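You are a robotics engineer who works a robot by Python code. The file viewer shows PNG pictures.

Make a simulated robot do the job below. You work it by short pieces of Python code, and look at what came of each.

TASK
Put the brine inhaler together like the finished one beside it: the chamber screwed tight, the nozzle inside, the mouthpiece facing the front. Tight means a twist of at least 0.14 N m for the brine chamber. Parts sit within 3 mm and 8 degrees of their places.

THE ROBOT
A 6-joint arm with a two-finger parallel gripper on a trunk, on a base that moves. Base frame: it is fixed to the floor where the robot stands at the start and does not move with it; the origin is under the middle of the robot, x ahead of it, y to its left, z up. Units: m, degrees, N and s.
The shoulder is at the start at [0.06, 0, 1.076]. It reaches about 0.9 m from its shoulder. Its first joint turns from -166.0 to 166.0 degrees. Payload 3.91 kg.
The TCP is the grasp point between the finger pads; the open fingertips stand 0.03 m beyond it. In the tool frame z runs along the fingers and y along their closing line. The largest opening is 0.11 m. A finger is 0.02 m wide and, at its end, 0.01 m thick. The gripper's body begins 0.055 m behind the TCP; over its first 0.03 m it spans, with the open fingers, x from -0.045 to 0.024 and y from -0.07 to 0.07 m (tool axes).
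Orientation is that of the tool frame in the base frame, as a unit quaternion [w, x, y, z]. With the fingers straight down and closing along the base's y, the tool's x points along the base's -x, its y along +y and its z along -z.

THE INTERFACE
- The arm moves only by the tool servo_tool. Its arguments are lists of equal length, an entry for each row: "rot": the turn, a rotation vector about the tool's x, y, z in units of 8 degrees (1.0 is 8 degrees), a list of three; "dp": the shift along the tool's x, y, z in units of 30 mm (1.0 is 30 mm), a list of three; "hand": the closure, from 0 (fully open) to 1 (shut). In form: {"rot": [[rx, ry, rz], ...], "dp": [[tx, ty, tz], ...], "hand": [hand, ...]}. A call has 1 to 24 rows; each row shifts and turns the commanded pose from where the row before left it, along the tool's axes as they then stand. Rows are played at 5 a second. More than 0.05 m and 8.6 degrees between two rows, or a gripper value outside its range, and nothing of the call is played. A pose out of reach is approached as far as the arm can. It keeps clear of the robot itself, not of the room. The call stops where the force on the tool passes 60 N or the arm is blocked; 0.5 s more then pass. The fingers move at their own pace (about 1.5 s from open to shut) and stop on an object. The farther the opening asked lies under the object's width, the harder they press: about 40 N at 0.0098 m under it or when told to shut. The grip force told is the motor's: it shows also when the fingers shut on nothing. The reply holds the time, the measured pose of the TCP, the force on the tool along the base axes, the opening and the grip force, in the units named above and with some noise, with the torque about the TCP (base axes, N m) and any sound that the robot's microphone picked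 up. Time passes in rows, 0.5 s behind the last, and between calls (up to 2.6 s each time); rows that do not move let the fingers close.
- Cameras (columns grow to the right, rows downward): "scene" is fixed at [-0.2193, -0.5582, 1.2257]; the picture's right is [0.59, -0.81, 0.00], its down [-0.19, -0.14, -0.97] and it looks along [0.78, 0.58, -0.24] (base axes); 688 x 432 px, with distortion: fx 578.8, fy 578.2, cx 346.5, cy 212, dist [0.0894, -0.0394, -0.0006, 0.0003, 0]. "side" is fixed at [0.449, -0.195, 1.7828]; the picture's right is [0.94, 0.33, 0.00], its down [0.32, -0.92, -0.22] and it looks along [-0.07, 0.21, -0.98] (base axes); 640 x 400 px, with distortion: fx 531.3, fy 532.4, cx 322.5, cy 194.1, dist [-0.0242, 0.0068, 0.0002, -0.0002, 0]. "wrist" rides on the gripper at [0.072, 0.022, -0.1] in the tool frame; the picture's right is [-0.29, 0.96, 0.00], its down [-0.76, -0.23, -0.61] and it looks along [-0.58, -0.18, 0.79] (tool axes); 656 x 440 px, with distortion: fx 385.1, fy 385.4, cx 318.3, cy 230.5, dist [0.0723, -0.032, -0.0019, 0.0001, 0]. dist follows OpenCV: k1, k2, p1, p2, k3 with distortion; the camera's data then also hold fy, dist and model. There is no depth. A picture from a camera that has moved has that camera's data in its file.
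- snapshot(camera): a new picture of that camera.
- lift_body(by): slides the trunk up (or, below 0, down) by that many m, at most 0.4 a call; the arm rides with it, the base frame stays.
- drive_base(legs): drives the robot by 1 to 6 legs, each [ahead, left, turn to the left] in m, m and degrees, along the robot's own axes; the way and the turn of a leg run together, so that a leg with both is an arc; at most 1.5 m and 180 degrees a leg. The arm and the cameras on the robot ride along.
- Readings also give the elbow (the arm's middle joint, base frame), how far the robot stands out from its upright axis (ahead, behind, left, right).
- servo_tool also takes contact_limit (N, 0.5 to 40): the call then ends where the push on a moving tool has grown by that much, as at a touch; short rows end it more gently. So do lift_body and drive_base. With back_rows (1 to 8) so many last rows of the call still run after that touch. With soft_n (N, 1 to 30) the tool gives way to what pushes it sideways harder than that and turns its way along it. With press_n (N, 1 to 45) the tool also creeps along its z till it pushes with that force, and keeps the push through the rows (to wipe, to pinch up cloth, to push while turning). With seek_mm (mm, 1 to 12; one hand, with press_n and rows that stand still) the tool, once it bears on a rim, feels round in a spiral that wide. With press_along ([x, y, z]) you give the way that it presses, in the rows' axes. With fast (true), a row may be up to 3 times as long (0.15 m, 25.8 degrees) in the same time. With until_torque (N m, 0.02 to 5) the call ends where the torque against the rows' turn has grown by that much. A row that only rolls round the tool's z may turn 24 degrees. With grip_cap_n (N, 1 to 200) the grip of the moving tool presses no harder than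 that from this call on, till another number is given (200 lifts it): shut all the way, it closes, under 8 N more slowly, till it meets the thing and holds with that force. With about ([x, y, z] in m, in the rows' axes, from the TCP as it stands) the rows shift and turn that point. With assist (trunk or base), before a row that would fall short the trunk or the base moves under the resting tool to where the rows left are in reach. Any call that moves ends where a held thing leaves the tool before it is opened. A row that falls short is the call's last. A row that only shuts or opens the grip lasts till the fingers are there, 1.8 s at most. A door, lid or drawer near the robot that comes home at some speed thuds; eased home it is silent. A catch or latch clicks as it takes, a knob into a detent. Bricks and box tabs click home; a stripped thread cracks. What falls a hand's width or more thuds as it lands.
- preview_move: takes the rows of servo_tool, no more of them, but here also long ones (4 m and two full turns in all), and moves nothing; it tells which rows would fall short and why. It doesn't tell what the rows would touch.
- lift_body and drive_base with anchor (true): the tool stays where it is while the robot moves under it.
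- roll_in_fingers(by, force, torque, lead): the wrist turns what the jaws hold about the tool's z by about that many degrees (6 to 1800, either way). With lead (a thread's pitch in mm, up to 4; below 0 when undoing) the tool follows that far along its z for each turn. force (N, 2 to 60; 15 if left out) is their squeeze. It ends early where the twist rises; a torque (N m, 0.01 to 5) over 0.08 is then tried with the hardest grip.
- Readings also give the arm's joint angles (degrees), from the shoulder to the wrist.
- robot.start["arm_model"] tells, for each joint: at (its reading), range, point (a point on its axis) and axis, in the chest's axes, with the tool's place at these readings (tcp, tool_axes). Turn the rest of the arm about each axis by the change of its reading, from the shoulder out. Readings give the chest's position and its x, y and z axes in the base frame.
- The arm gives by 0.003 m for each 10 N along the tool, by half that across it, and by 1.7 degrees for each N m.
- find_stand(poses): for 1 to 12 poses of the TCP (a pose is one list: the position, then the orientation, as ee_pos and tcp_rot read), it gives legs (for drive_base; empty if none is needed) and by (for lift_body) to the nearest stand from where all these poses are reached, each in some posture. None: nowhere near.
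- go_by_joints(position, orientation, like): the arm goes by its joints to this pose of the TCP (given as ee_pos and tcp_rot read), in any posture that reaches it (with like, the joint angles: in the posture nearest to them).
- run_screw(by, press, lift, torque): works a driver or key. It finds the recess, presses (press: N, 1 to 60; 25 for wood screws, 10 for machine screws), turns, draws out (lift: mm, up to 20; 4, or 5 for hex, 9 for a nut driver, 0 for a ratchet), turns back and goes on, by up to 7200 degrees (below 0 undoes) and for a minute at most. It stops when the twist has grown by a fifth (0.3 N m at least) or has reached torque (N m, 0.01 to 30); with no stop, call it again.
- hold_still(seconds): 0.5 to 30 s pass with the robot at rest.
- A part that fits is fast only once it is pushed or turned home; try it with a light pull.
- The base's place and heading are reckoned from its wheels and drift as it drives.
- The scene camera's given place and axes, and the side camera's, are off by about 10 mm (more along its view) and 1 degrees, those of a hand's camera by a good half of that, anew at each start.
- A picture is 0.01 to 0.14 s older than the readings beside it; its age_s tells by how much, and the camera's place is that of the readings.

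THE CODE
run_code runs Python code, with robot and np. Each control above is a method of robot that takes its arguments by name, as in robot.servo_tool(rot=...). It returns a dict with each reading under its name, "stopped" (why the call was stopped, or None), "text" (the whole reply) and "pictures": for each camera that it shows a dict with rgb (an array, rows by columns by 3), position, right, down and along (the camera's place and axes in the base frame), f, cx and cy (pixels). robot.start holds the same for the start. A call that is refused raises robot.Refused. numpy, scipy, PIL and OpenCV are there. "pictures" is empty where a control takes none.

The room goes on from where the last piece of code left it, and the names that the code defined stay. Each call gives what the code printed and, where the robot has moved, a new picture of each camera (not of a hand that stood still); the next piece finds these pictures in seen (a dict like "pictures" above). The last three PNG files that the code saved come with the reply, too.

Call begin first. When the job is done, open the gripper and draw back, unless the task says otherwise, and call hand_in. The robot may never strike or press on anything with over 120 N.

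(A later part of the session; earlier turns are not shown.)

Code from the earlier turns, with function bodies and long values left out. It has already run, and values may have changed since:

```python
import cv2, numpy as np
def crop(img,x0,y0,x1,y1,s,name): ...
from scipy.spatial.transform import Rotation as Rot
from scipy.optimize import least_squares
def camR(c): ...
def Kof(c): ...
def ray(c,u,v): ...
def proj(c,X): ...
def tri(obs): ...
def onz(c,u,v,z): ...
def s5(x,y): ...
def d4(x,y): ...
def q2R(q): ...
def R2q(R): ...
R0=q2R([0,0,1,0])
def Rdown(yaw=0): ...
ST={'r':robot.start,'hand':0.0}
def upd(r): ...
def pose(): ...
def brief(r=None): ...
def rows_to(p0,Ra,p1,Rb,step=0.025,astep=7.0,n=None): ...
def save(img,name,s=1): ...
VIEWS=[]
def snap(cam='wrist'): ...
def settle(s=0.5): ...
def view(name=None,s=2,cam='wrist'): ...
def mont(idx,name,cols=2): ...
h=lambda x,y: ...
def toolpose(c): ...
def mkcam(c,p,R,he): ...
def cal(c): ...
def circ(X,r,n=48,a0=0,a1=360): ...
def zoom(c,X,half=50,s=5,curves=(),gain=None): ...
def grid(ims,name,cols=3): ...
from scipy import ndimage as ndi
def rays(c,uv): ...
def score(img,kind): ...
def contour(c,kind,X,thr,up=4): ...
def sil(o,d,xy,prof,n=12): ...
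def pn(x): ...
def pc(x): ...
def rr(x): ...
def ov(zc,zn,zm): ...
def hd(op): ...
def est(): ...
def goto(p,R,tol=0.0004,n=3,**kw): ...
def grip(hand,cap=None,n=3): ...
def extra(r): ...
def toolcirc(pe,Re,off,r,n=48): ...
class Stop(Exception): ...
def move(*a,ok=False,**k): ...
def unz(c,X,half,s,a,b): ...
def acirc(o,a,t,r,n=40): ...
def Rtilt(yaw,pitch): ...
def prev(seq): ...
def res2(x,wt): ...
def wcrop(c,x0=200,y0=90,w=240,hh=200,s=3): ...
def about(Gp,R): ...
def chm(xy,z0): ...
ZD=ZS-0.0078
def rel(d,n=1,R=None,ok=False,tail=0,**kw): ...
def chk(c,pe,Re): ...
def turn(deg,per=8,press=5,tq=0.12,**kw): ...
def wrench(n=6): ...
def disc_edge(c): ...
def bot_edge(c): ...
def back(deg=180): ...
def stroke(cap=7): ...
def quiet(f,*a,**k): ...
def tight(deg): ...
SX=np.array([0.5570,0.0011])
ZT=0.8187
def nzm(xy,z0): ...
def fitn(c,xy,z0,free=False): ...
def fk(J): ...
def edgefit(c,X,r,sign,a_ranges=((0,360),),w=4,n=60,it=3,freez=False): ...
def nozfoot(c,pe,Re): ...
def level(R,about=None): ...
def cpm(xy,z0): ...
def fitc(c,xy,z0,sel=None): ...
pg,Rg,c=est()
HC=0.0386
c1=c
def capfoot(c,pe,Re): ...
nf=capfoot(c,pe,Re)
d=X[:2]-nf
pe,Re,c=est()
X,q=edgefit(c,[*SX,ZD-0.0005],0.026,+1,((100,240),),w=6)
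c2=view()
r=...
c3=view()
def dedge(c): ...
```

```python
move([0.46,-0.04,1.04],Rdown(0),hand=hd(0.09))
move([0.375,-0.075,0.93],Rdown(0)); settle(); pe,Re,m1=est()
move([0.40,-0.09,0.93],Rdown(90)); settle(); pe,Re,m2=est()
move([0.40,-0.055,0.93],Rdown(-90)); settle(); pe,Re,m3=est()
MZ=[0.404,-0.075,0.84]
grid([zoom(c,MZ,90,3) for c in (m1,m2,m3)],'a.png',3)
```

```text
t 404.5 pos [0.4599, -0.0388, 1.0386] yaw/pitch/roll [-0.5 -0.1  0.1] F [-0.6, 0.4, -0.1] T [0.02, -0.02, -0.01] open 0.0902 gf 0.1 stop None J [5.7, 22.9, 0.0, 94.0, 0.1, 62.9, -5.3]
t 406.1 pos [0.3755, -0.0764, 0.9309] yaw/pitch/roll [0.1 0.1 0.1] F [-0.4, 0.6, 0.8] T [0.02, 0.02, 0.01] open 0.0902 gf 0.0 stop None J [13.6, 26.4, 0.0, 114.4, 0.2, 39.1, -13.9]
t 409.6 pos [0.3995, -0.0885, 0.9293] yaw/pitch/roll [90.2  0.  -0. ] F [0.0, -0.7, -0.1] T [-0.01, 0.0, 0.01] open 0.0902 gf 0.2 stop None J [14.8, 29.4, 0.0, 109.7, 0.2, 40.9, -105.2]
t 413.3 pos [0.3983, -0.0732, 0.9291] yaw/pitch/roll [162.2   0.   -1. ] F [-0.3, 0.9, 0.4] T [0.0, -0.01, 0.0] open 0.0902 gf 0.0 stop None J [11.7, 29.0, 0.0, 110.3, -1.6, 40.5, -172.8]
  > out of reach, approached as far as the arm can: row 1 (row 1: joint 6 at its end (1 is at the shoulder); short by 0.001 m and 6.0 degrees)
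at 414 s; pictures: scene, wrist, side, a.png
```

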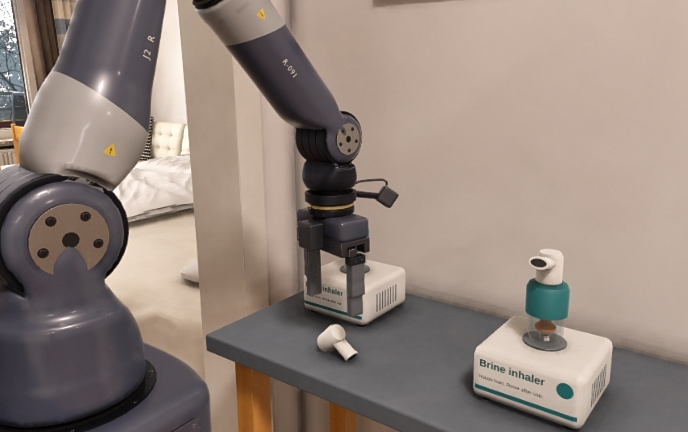

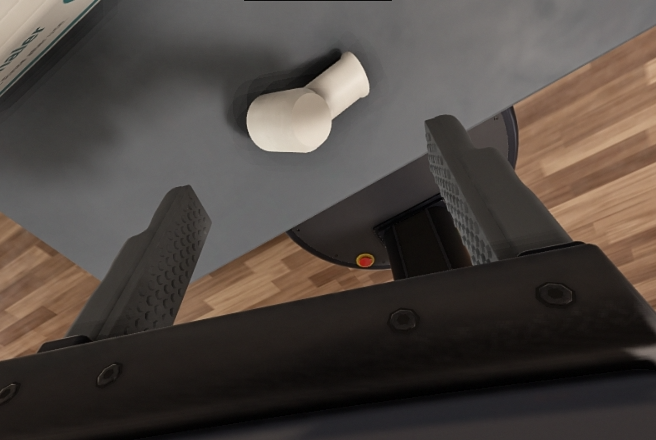

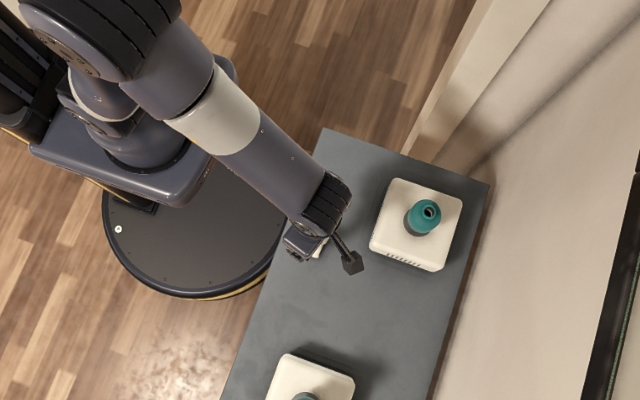

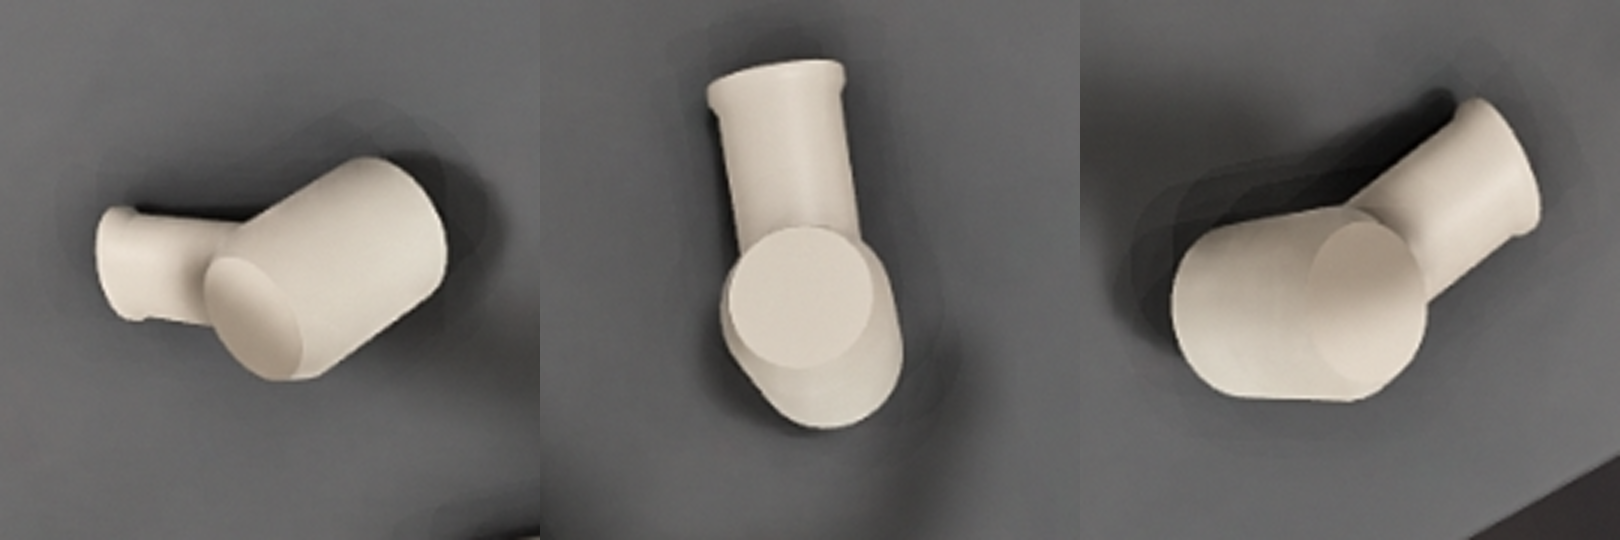

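```python
move([0.40,-0.08,0.95],Rdown(90))
def wcontour(c,X,thr=140,up=4):
    g=cv2.resize(c['rgb'].astype(np.float32)[...,0],None,fx=up,fy=up,interpolation=cv2.INTER_LINEAR)
    m=ndi.binary_fill_holes(g>thr); lab,n=ndi.label(m); u,v=(proj(c,X)[0]+.5)*up-.5
    cs,_=cv2.findContours((lab==lab[int(v),int(u)]).astype(np.uint8),cv2.RETR_EXTERNAL,cv2.CHAIN_APPROX_NONE)
    return (max(cs,key=len)[::10,0]+.5)/up-.5
def msdf(Q,sh):
    Rb,H,hs,al,L,a,b=sh
    r=np.hypot(Q[...,0],Q[...,1]); z=Q[...,2]
    body=np.maximum.reduce([r-Rb,-z,z-H,((r-(Rb-0.0025))*0.004+(z-H)*0.0025)/np.hypot(0.004,0.0025)])
    s=Q[...,0]*np.cos(al)+(z-hs)*np.sin(al); w=-Q[...,0]*np.sin(al)+(z-hs)*np.cos(al); y=Q[...,1]
    def ell(a,b):
        k0=np.hypot(y/a,w/b); k1=np.hypot(y/a**2,w/b**2)+1e-9; return k0*(k0-1)/k1
    sp=np.maximum.reduce([ell(a,b),0.008-s,s-L]); lip=np.maximum.reduce([ell(a+.0008,b+.0008),L-0.003-s,s-L])
    return np.minimum.reduce([body,sp,lip])
def mres(data,B,R,sh):
    out=[]
    for o_,d_ in data:
        t0=(B+R.apply([0.01,0,0.02])-o_)@d_.T; t=t0[:,None]+np.linspace(-.04,.04,161)[None]
        Q=(o_+d_[:,None]*t[...,None]-B)@R.as_matrix(); out.append(msdf(Q,sh).min(1))
    return np.concatenate(out)*1000
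MC=[m1,m2,m3,cal(VIEWS[28])]
data=[rays(c,wcontour(c,[0.404,-0.072,0.848],125)) for c in MC]
def MR(x): return Rot.from_euler('ZYZ',x[3:6])
def ff(x):
    dv=x[13:].reshape(-1,3)
    return np.r_[mres([(o_+dv[i],d_) for i,(o_,d_) in enumerate(data)],x[:3],MR(x),x[6:13]),dv.ravel()/0.0005*0.5]
x0=np.r_[0.405,-0.054,0.828,-np.pi/2,np.radians(42),0,0.0145,0.038,0.027,0.2,0.04,0.011,0.007,np.zeros(12)]
sm=least_squares(ff,x0,x_scale=np.r_[[.001]*3,[.03]*3,.001,.001,.001,.03,.001,.001,.001,[.001]*12],loss='soft_l1',f_scale=0.2,diff_step=None,max_nfev=60)
print(sm.x[:3],np.degrees(sm.x[3:6]),sm.x[6:13],np.std(sm.fun),sm.x[13:].reshape(-1,3))
MB=sm.x[:3].copy(); MRo=MR(sm.x); SH=sm.x[6:13].copy()
def mpm(B,R):
    Rb,H,hs,al,L,a,b=SH; th=np.linspace(0,2*np.pi,24)
    e=np.array([np.cos(al),0,np.sin(al)]); w=np.array([-np.sin(al),0,np.cos(al)])
    return [B+R.apply(k) for k in (circ([0,0,0],Rb,30),circ([0,0,H],Rb-0.0025,30),np.array([0,0,hs])+L*e+np.outer(np.cos(th),[0,a+.0008,0])+np.outer(np.sin(th),w*(b+.0008)))]
grid([zoom(c,MZ,80,4,mpm(MB,MRo)) for c in MC],'a.png',2)
```

```text
t 416.4 pos [0.4027, -0.0808, 0.95] yaw/pitch/roll [90.   0.2 -0.2] F [0.6, 0.3, 0.3] T [0.0, 0.0, -0.02] open 0.0902 gf 0.1 stop None J [13.2, 26.6, 0.0, 108.6, -0.5, 45.0, -102.8]
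[ 0.4063 -0.0534  0.8317] [-97.6393  44.4777   1.4818] [0.0144 0.0358 0.0226 0.2686 0.0408 0.0103 0.0064] 0.8171919727193961 [[ 0.0001  0.0004 -0.    ]
 [-0.0013  0.0008 -0.    ]
 [-0.0001 -0.0004  0.0006]
 [ 0.0004 -0.0007 -0.0002]]
at 416 s; pictures: scene, wrist, side, a.png
```

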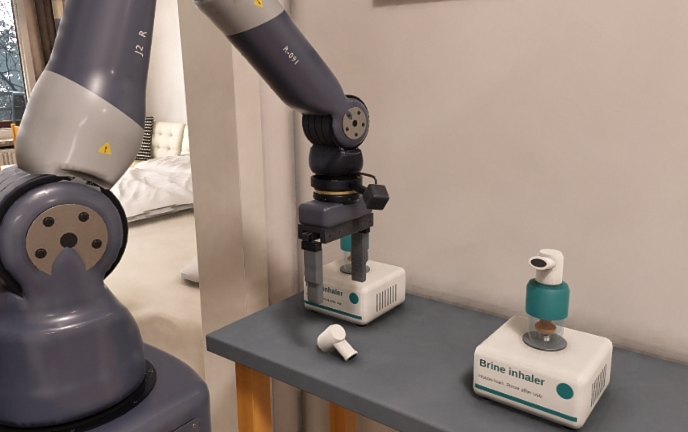

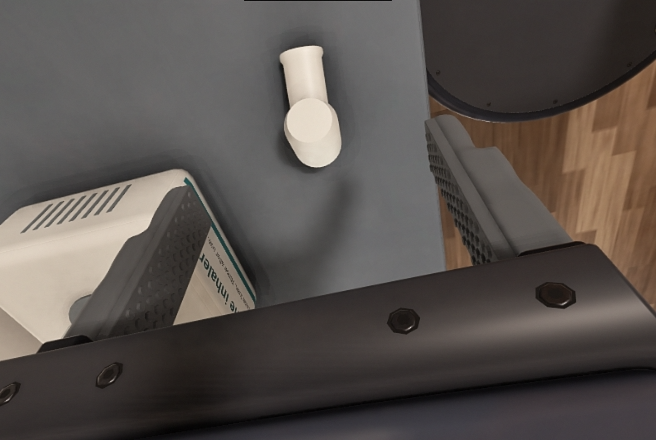

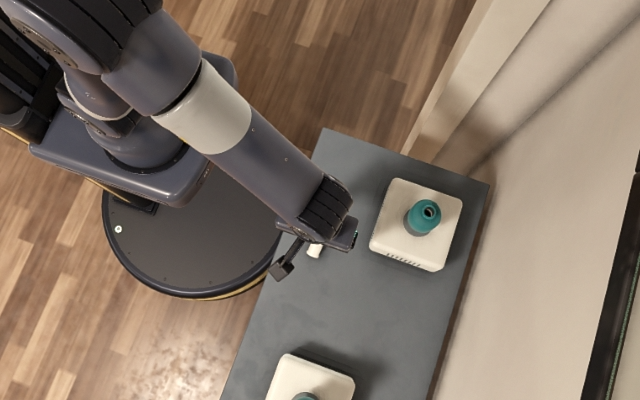

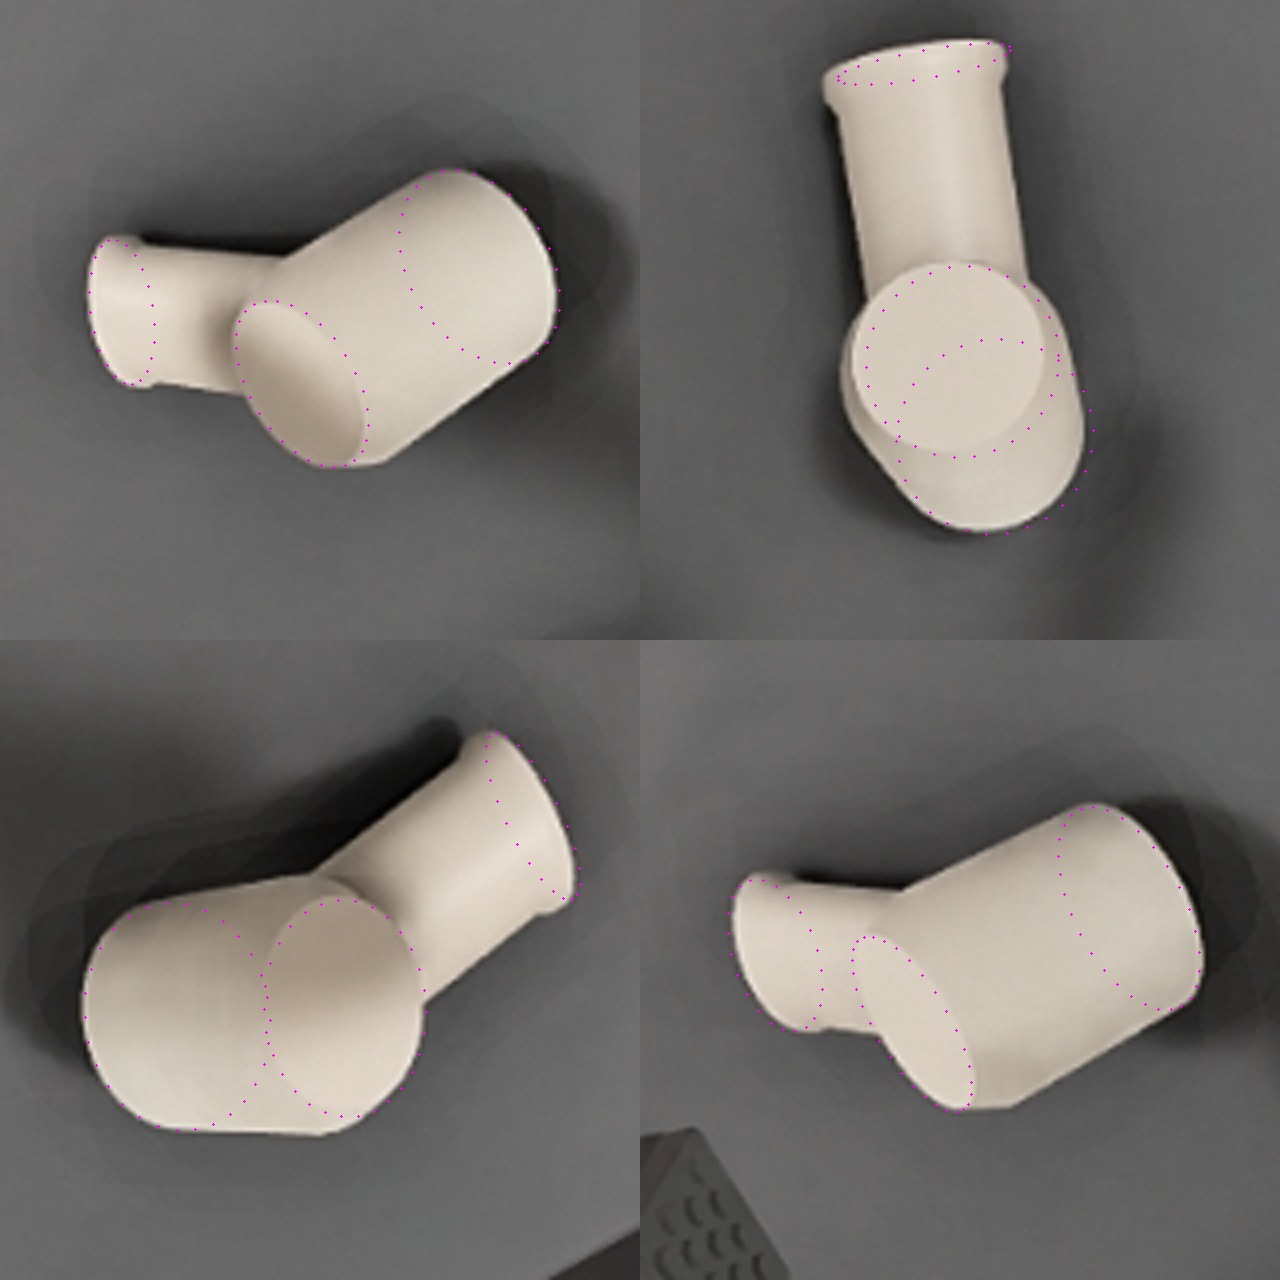

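```python
MB=MB+sm.x[13:].reshape(-1,3).mean(0)*-1
MRo=Rot.from_euler('ZYZ',[-96.8,44.5,0],degrees=True)
Rm=MRo*Rot.from_euler('x',180,degrees=True); Tm=MB+MRo.apply([0,0,0.038]); print(Tm,Rm.apply([0,0,1]),Rm.apply([1,0,0]))
prev([(Tm+[0,-0.01,0.06],Rm),(Tm,Rm),(Tm+[0,0,0.03],Rm),([0.41,-0.07,0.90],Rdown(83))])
move(Tm+[0,-0.005,0.075],Rm,hand=hd(0.055),astep=5)
move(Tm+MRo.apply([0,0,0.03])+[0,0,0.005],Rm,step=0.01)
settle(); pe,Re,c=est()
grid([zoom(c,MB+MRo.apply([0.01,0,0.02]),110,4,mpm(MB,MRo))],'a.png',1)
```

```text
[ 0.4034 -0.0798  0.8587] [ 0.083   0.696  -0.7133] [-0.0845 -0.7082 -0.7009]
every row is in reach
t 419.0 pos [0.4012, -0.0847, 0.9333] yaw/pitch/roll [85.5 -5.2 44.4] F [-0.3, 0.5, 0.6] T [0.0, -0.02, 0.01] open 0.0548 gf 0.0 stop None J [35.2, 41.8, 0.0, 101.7, 42.2, 67.9, -146.1]
t 420.7 pos [0.401, -0.1013, 0.8845] yaw/pitch/roll [85.1 -4.9 44.2] F [-0.5, 0.5, 0.3] T [0.0, 0.02, -0.02] open 0.0548 gf 0.0 stop None J [36.9, 49.5, 0.0, 99.6, 42.2, 64.3, -150.5]
at 421 s; pictures: scene, wrist, side, a.png
```

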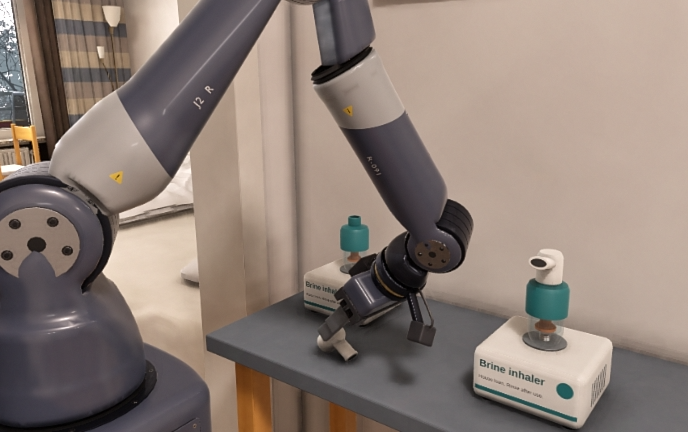

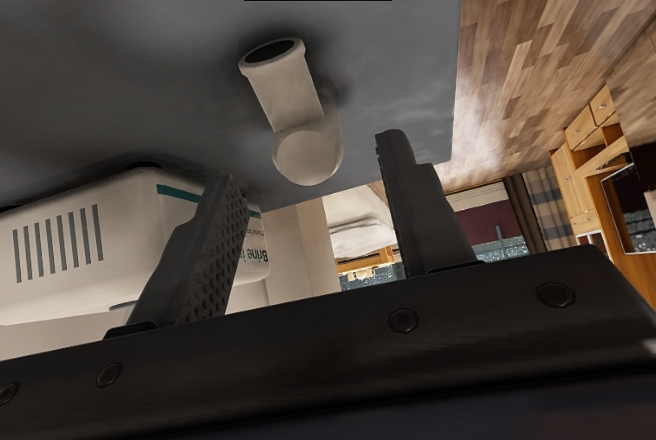

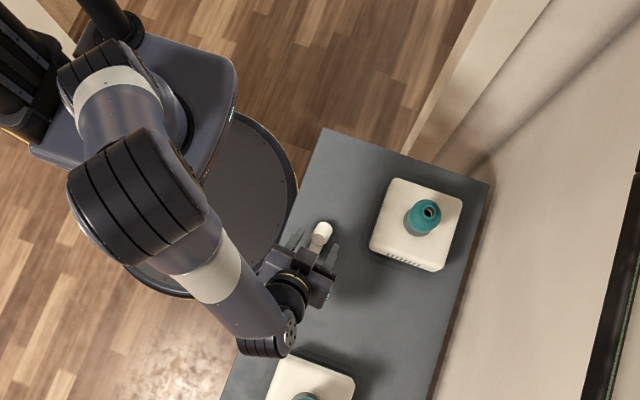

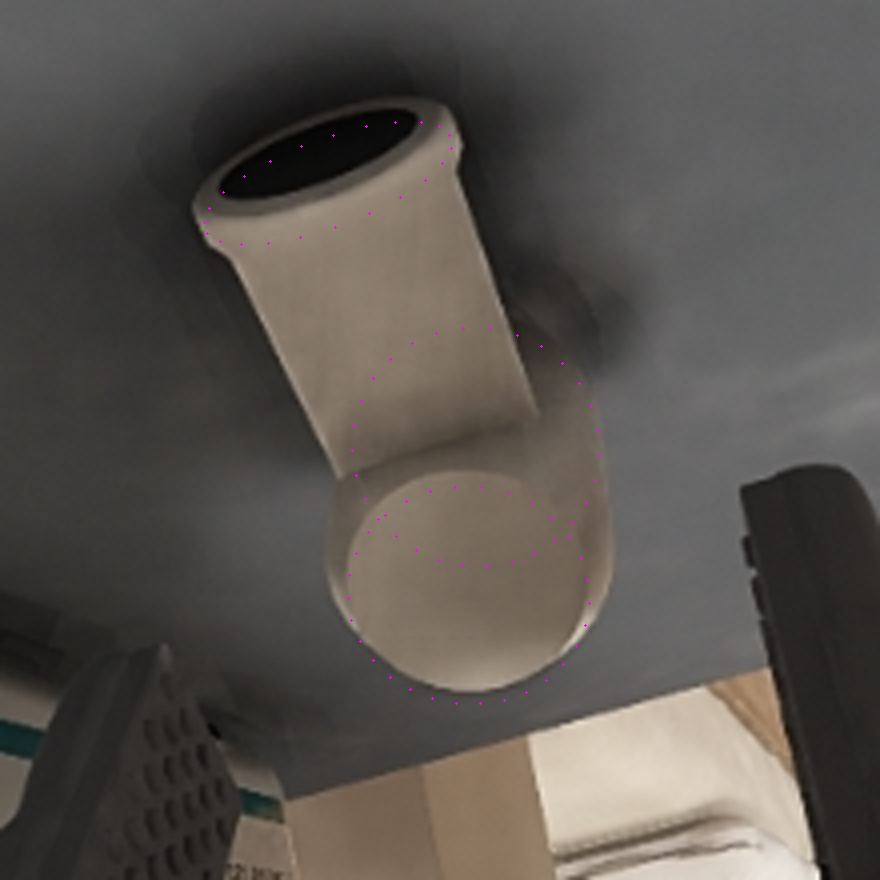

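```python
c4=c; Zc=MB+MRo.apply([0.01,0,0.02])
pt_top=unz(c4,Zc,110,4,464,580)[1:]; pt_lip=unz(c4,Zc,110,4,320,154)[1:]
def ff2(x):
    dv=x[13:].reshape(-1,3); B=x[:3];R=MR(x); Rb,H,hs,al,L,a,b=x[6:13]
    lip=B+R.apply([L*np.cos(al),0,hs+L*np.sin(al)])
    pr=proj(c4,np.array([B+R.apply([0,0,H]),lip])-dv[4])-np.array([pt_top,pt_lip])
    zc=[B[2]-Rb*np.sin(x[4])-0.8195, lip[2]-(b+.0008)*np.cos(x[4]-al)-0.8195]
    rs=mres([(o_+dv[i],d_) for i,(o_,d_) in enumerate(data)],B,R,x[6:13])
    rs=np.sign(rs)*np.sqrt(2*(np.sqrt(1+(rs/0.2)**2)-1))*0.25
    return np.r_[rs,dv.ravel()/0.0006,pr.ravel()/0.5,np.array(zc)/0.0008,x[5]/0.02]
x0=np.r_[sm.x,0,0,0]; x0[2]-=0.0015
sm2=least_squares(ff2,x0,x_scale=np.r_[[.001]*3,[.03]*3,.001,.001,.001,.03,.001,.001,.001,[.001]*15],max_nfev=40)
print(sm2.x[:3],np.degrees(sm2.x[3:6]),sm2.x[6:13],sm2.x[13:].reshape(-1,3),sm2.fun[-7:])
MB=sm2.x[:3].copy(); MRo=MR(sm2.x); SH=sm2.x[6:13].copy(); dv=sm2.x[13:].reshape(-1,3)
grid([zoom(c_,MZ,100,3,mpm(MB-dv[i],MRo)) for i,c_ in enumerate(MC+[c4])],'a.png',3)
```

```text
[ 0.4067 -0.0531  0.83  ] [-96.773   45.0497   0.3342] [0.0145 0.0361 0.0234 0.2606 0.0409 0.0104 0.0065] [[-0.0002  0.0005 -0.0002]
 [-0.001   0.0001 -0.0001]
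 [ 0.0007 -0.0007 -0.0001]
 [ 0.0002 -0.0001 -0.0002]
 [ 0.0004  0.0001  0.0004]] [ 0.6462 -0.2513 -0.6527  0.4254  0.218   0.1695  0.2917]
at 421 s; pictures: a.png
```

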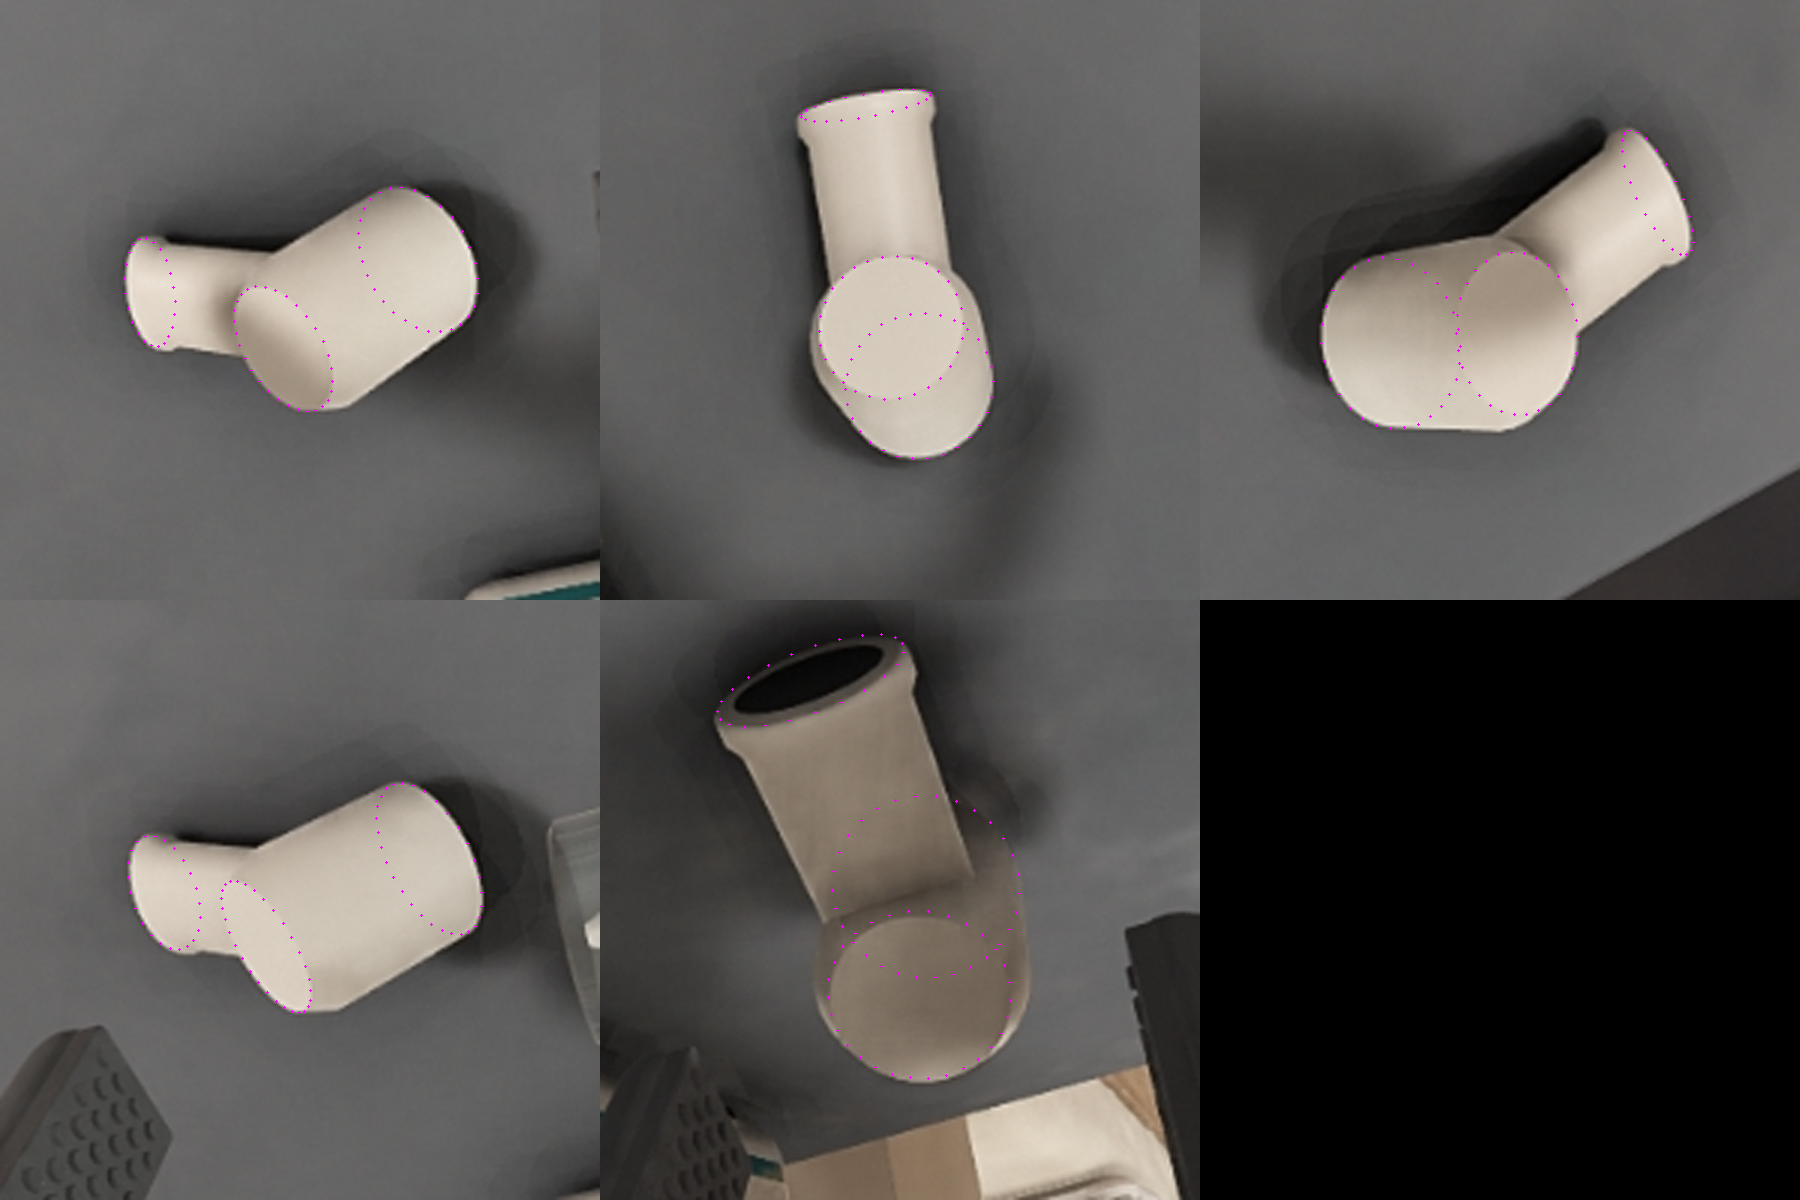

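```python
MB=MB-[0,0,0.0003]
Rm=MRo*Rot.from_euler('x',180,degrees=True); Tm=MB+MRo.apply([0,0,0.038])
move(Tm+MRo.apply([0,0,0.025]),Rm,step=0.005)
move(Tm,Rm,step=0.004,contact_limit=3)
settle(); pe,Re,c=est(); print('bottom in tool',Re.inv().apply(MB-pe),'rot err',np.degrees((Re.inv()*Rm).as_rotvec()))
grid([zoom(c,MB+MRo.apply([0.012,0,0.025]),110,4,mpm(MB,MRo))],'a.png',1)
```

```text
t 422.0 pos [0.4029, -0.0958, 0.8733] yaw/pitch/roll [85.3 -4.9 44.4] F [-0.9, 0.5, 0.2] T [-0.03, 0.01, -0.02] open 0.0548 gf 0.1 stop None J [36.4, 51.1, 0.0, 99.5, 43.5, 63.2, -151.9]
t 423.6 pos [0.404, -0.0808, 0.8574] yaw/pitch/roll [85.8 -4.9 44.9] F [0.6, 0.6, -0.1] T [-0.02, 0.01, 0.02] open 0.0548 gf 0.1 stop None J [34.7, 53.5, 0.0, 100.4, 45.9, 60.8, -154.3]
bottom in tool [-0.0007  0.0009  0.0393] rot err [-0.0719  0.051   0.3457]
at 424 s; pictures: scene, wrist, side, a.png
```

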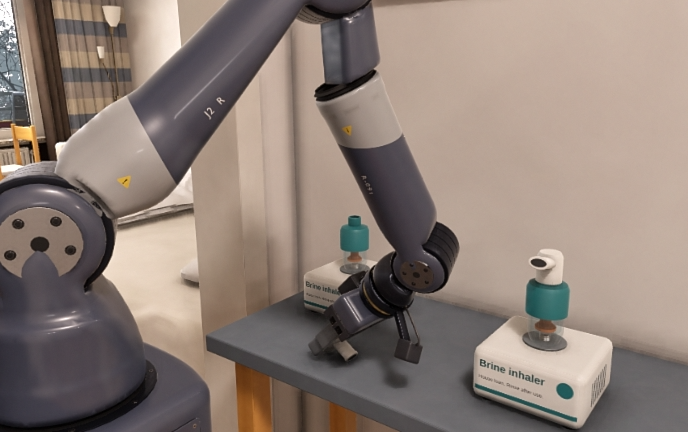

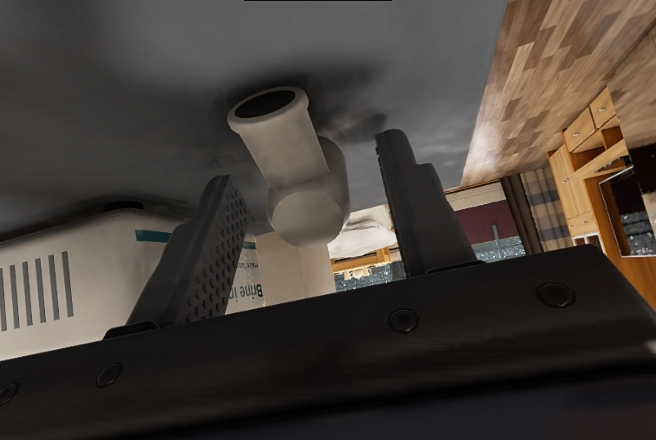

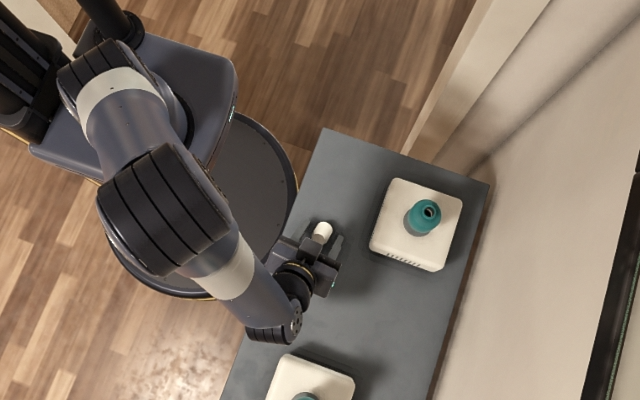

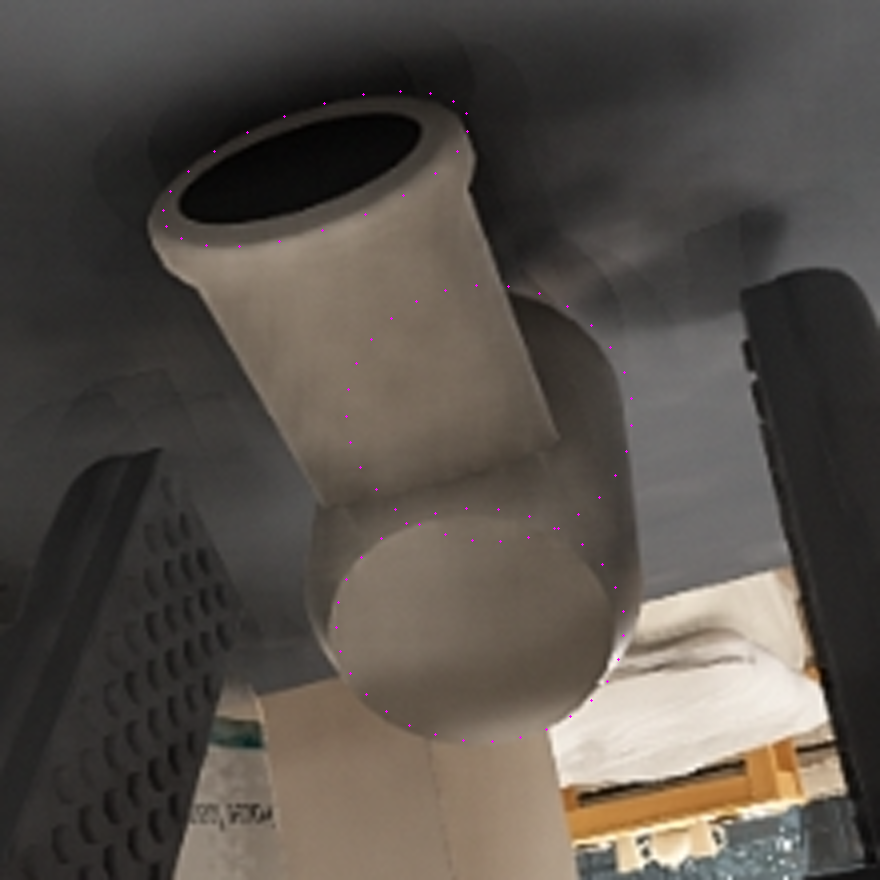

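```python
grip(1.0,27,8)
settle(); pg,Rg,c1=est()
move(pg+[0,0,0.012],Rm,step=0.003); settle(1); c2=view()
off=np.array([0,0,0.039]); Bp=pg+Rg.apply(off)+[0,0,0.012]
for a in (30,15,0):
    R=Rtilt(83.2,a); move(about(Bp,R),R,astep=4)
move(about([0.42,-0.09,0.84],Rdown(0)),Rdown(0),astep=5)
settle(); pe,Re,c3=est()
grid([wcrop(x,200,60,200,210,3) for x in (c1,c2,c3)],'a.png',3)
```

```text
t 426.8 pos [0.4031, -0.0806, 0.8564] yaw/pitch/roll [85.7 -4.7 44.9] F [0.0, -0.3, -0.3] T [0.0, 0.02, 0.05] open 0.0286 gf 23.5 stop None J [34.6, 53.5, 0.0, 100.4, 45.8, 60.8, -154.1]
  > mean force: [0.02, 0.16, -0.07]
t 428.6 pos [0.4049, -0.0798, 0.8709] yaw/pitch/roll [85.7 -4.9 44.9] F [0.3, -0.2, 0.7] T [0.01, -0.03, 0.01] open 0.0286 gf 23.4 stop None J [34.6, 51.5, 0.0, 100.6, 45.1, 62.0, -152.6]
t 430.9 pos [0.4033, -0.0743, 0.8747] yaw/pitch/roll [84.1 -3.4 30.1] F [-0.3, 0.3, -0.8] T [-0.02, 0.02, 0.0] open 0.0286 gf 24.0 stop None J [28.2, 44.3, 0.0, 105.7, 38.4, 49.1, -141.9]
t 432.0 pos [0.4041, -0.0622, 0.8783] yaw/pitch/roll [83.4 -2.1 14.8] F [0.3, -0.1, -0.6] T [-0.01, 0.03, 0.0] open 0.0286 gf 23.5 stop None J [18.9, 38.6, 0.0, 109.6, 24.7, 37.3, -122.4]
t 433.2 pos [0.407, -0.0538, 0.8807] yaw/pitch/roll [82.9  0.5  0. ] F [0.3, -0.9, -0.9] T [-0.03, 0.01, -0.02] open 0.0286 gf 23.2 stop None J [8.8, 37.0, 0.0, 110.2, 0.0, 33.2, -91.7]
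t 436.9 pos [0.4196, -0.0892, 0.8797] yaw/pitch/roll [ 0.6 -0.1 -0.2] F [-0.5, -0.6, 0.1] T [0.01, 0.0, 0.02] open 0.0286 gf 23.8 stop None J [14.0, 38.7, 0.0, 106.8, -0.2, 34.3, -14.4]
at 437 s; pictures: scene, wrist, side, a.png
```

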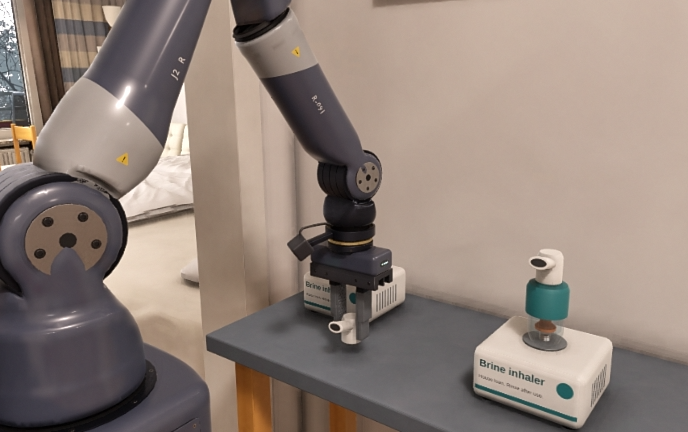

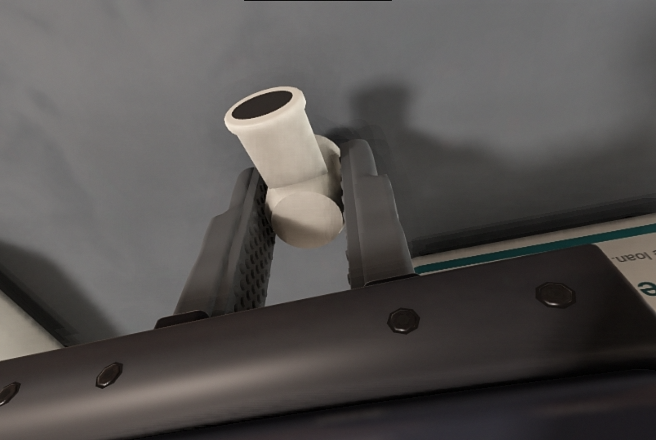

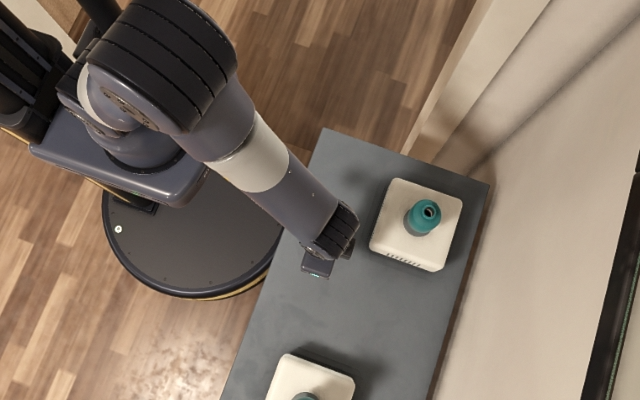

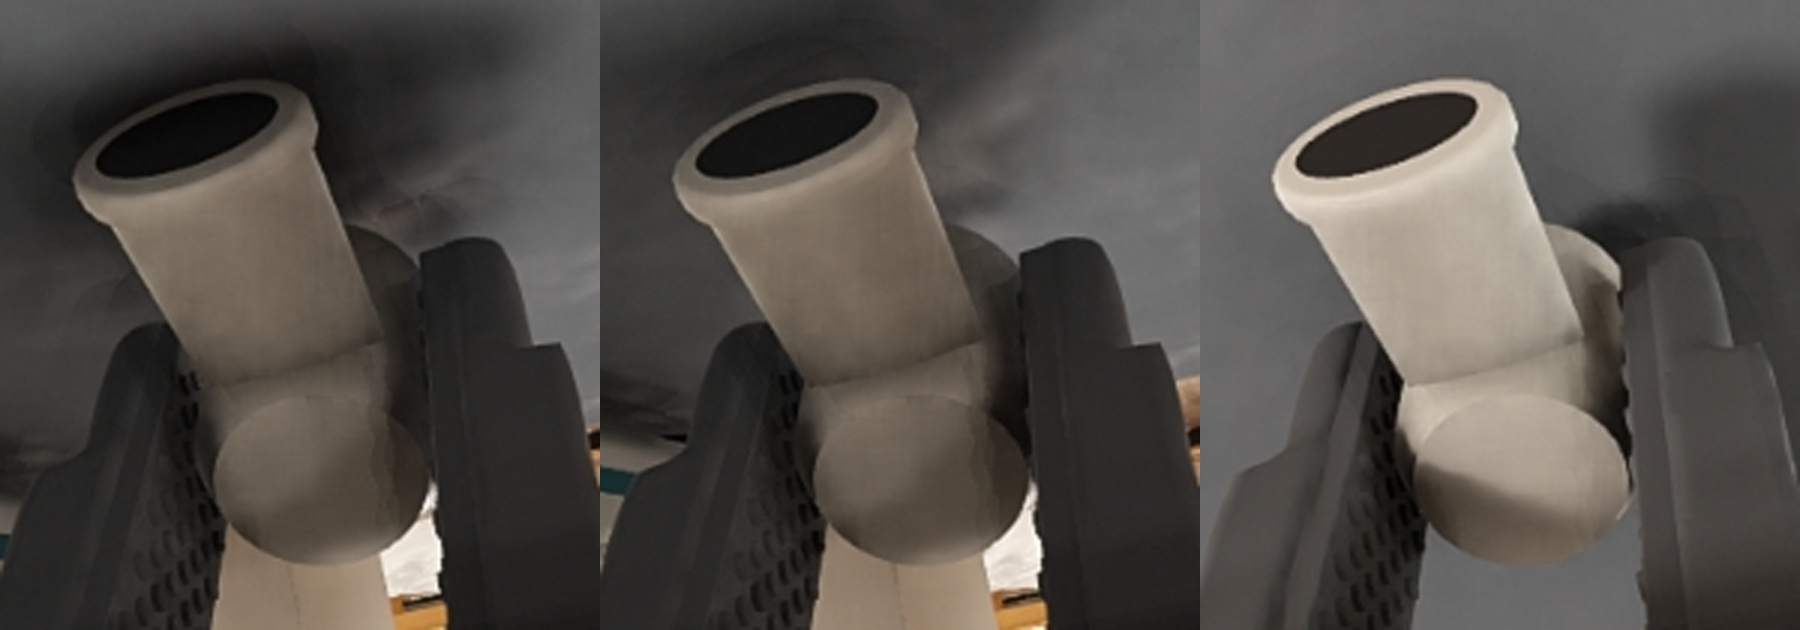

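```python
level(Rdown(0))
rel([0,0,-0.014],n=4,R=Rdown(0))
r=rel([0,0,-0.012],n=16,R=Rdown(0),contact_limit=2.5,ok=True)
settle(); extra(ST['r']); pe,Re,c=est(); print(pe,'foot under TCP',pe[2]-ZT)
Bm=np.array([pe[0],pe[1],ZT]); Ru=Re*Rot.from_euler('x',180,degrees=True)
grid([zoom(c,Bm+Ru.apply([0.012,0,0.025]),100,5,mpm(Bm,Ru))],'a.png',1)
```

```text
t 439.3 pos [0.4196, -0.0903, 0.8672] yaw/pitch/roll [-0.3 -0.1 -0.3] F [-0.4, -0.4, 0.9] T [0.0, 0.0, -0.02] open 0.0286 gf 22.8 stop None J [14.1, 40.7, 0.0, 106.9, -0.2, 32.3, -13.6]
t 442.0 pos [0.4211, -0.0896, 0.8574] yaw/pitch/roll [-0.3 -0.1 -0.3] F [0.4, 0.0, 1.4] T [-0.03, 0.02, -0.02] open 0.0286 gf 23.4 stop stopped in row 11: the force on the tool changed by as much as was asked; the commanded pose now lies on the row's line, as far along as the tool got J [13.9, 42.0, 0.0, 106.8, -0.3, 31.1, -13.4]
  > stopped in row 11: the force on the tool changed by as much as was asked; the commanded pose now lies on the row's line, as far along as the tool got
  > mean force: [0.33, 0.24, 1.32]
[ 0.4206 -0.0891  0.8575] foot under TCP 0.0387959142184906
at 443 s; pictures: scene, wrist, side, a.png
```

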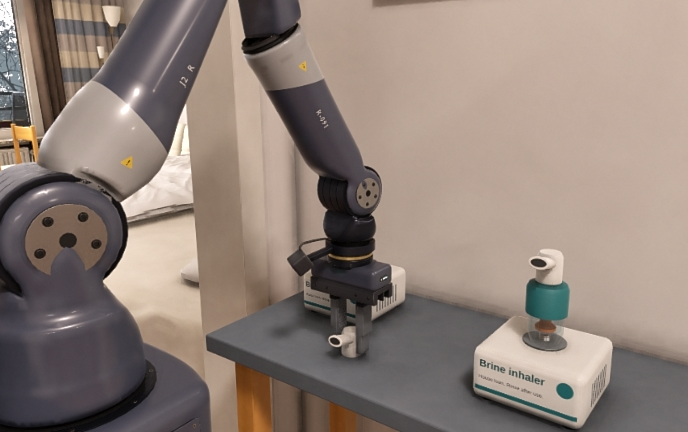

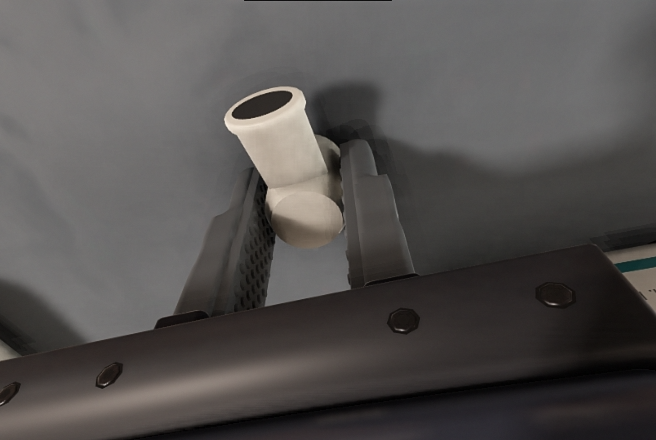

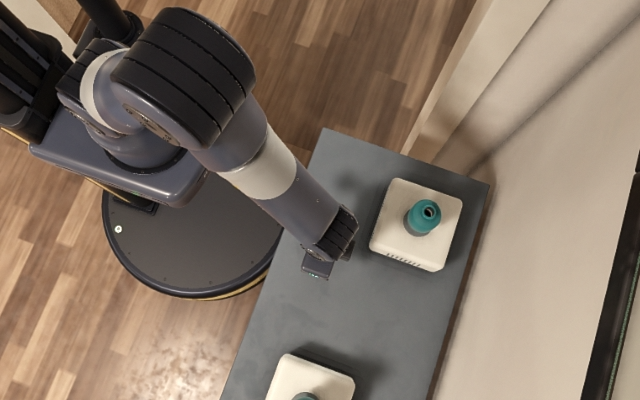

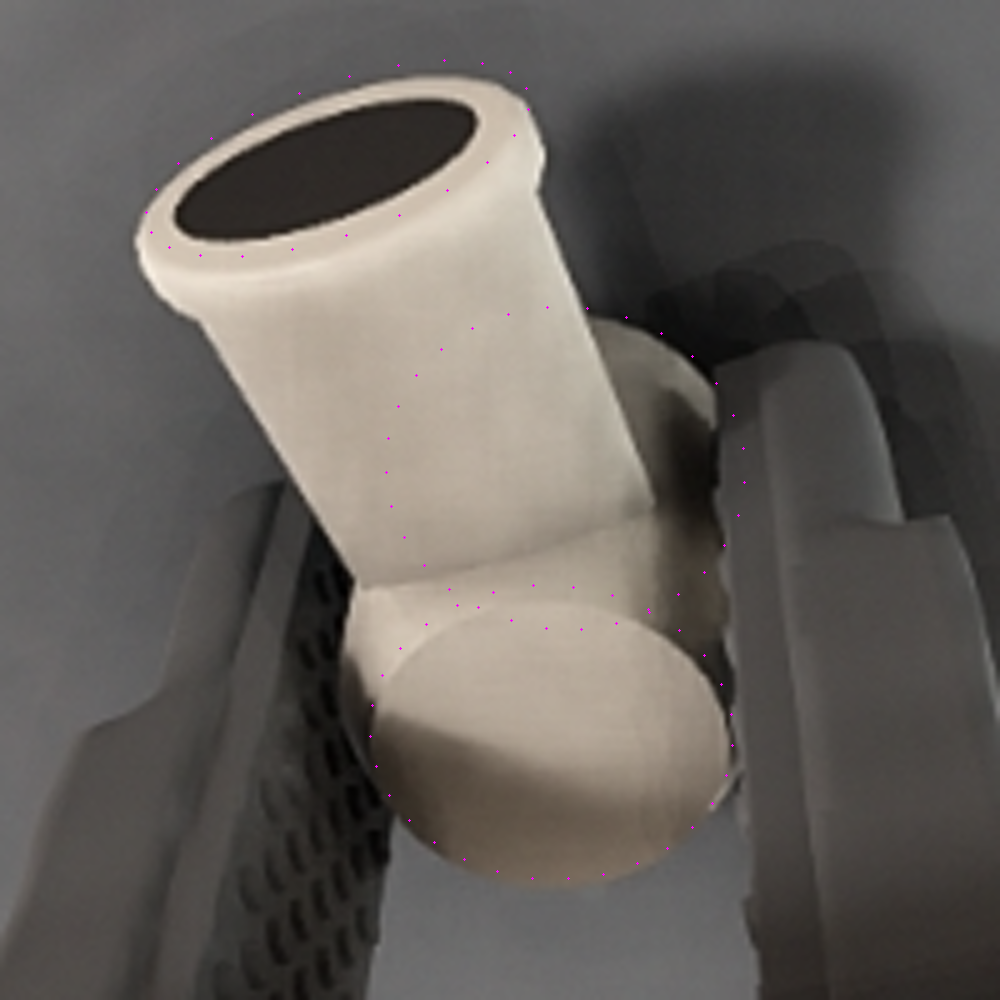

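```python
HM=0.0388; c1=c
SX=np.array([0.5567,0.0008]); RF=Rdown(-1.0)
move([0.42,-0.089,0.865],RF,step=0.004)
move([0.44,-0.02,0.868],RF,step=0.008)
move([0.445,-0.005,0.95],RF,step=0.008)
move([0.51,0.0,0.955],RF,step=0.008)
move([0.512,0.0,1.03],RF,step=0.008)
move([SX[0]-0.0005,SX[1],1.03],RF,step=0.006)
level(RF)
move([SX[0]-0.0005,SX[1],1.026],RF,step=0.002)
settle(); pe,Re,c=est(); print(pe,(Re*R0.inv()).as_euler('zyx',degrees=True).round(2))
ZC=ZD+0.0372
grid([zoom(c,[*SX,0.975],110,4,cpm(SX,ZC)+[circ([*SX,ZD],0.026)],gain=1.1)],'a.png',1)
crop(robot.snapshot(camera='scene')['pictures']['scene']['rgb'],300,160,410,290,7,'b.png')
```

```text
t 443.3 pos [0.4182, -0.0889, 0.8656] yaw/pitch/roll [-0.8  0.2  0.2] F [-0.4, 0.7, 0.1] T [0.0, 0.0, -0.02] open 0.0286 gf 23.2 stop None J [14.1, 40.8, 0.0, 106.9, 0.4, 32.6, -13.5]
t 445.7 pos [0.4413, -0.0216, 0.8672] yaw/pitch/roll [-1.3 -0.   0.3] F [-0.1, -0.4, -1.0] T [0.01, -0.02, -0.01] open 0.0286 gf 23.5 stop None J [3.4, 41.5, 0.0, 104.6, 0.7, 33.9, -2.7]
t 448.3 pos [0.4449, -0.0064, 0.9497] yaw/pitch/roll [-0.9 -0.2 -0. ] F [0.0, 0.1, 0.6] T [0.01, -0.01, 0.02] open 0.0286 gf 23.5 stop None J [0.9, 30.1, 0.0, 102.6, 0.1, 47.0, 0.1]
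t 450.5 pos [0.51, 0.0015, 0.9564] yaw/pitch/roll [-1.  0. -0.] F [-0.5, 0.8, -0.4] T [-0.04, 0.0, 0.0] open 0.0286 gf 22.4 stop None J [-0.1, 37.2, 0.0, 89.0, 0.1, 53.8, 1.1]
t 452.9 pos [0.5119, 0.001, 1.032] yaw/pitch/roll [-1.  0. -0.] F [-0.3, 0.7, 0.3] T [0.01, 0.01, -0.01] open 0.0286 gf 23.0 stop None J [-0.1, 30.4, 0.0, 84.4, 0.1, 65.1, 1.1]
t 454.8 pos [0.5566, -0.0002, 1.0269] yaw/pitch/roll [-1.  0. -0.] F [-0.2, -0.2, -0.1] T [-0.01, 0.04, 0.0] open 0.0286 gf 23.3 stop None J [0.1, 36.9, 0.0, 75.0, 0.1, 68.1, 0.9]
t 455.9 pos [0.5541, 0.0, 1.0269] yaw/pitch/roll [-1.  0. -0.] F [-0.5, 0.0, -0.3] T [-0.04, 0.02, 0.03] open 0.0286 gf 23.1 stop None J [0.1, 36.6, 0.0, 75.3, 0.1, 68.0, 0.9]
[0.5539 0.0002 1.0271] [-1.02  0.05  0.01]
at 456 s; pictures: scene, wrist, side, a.png, b.png
```

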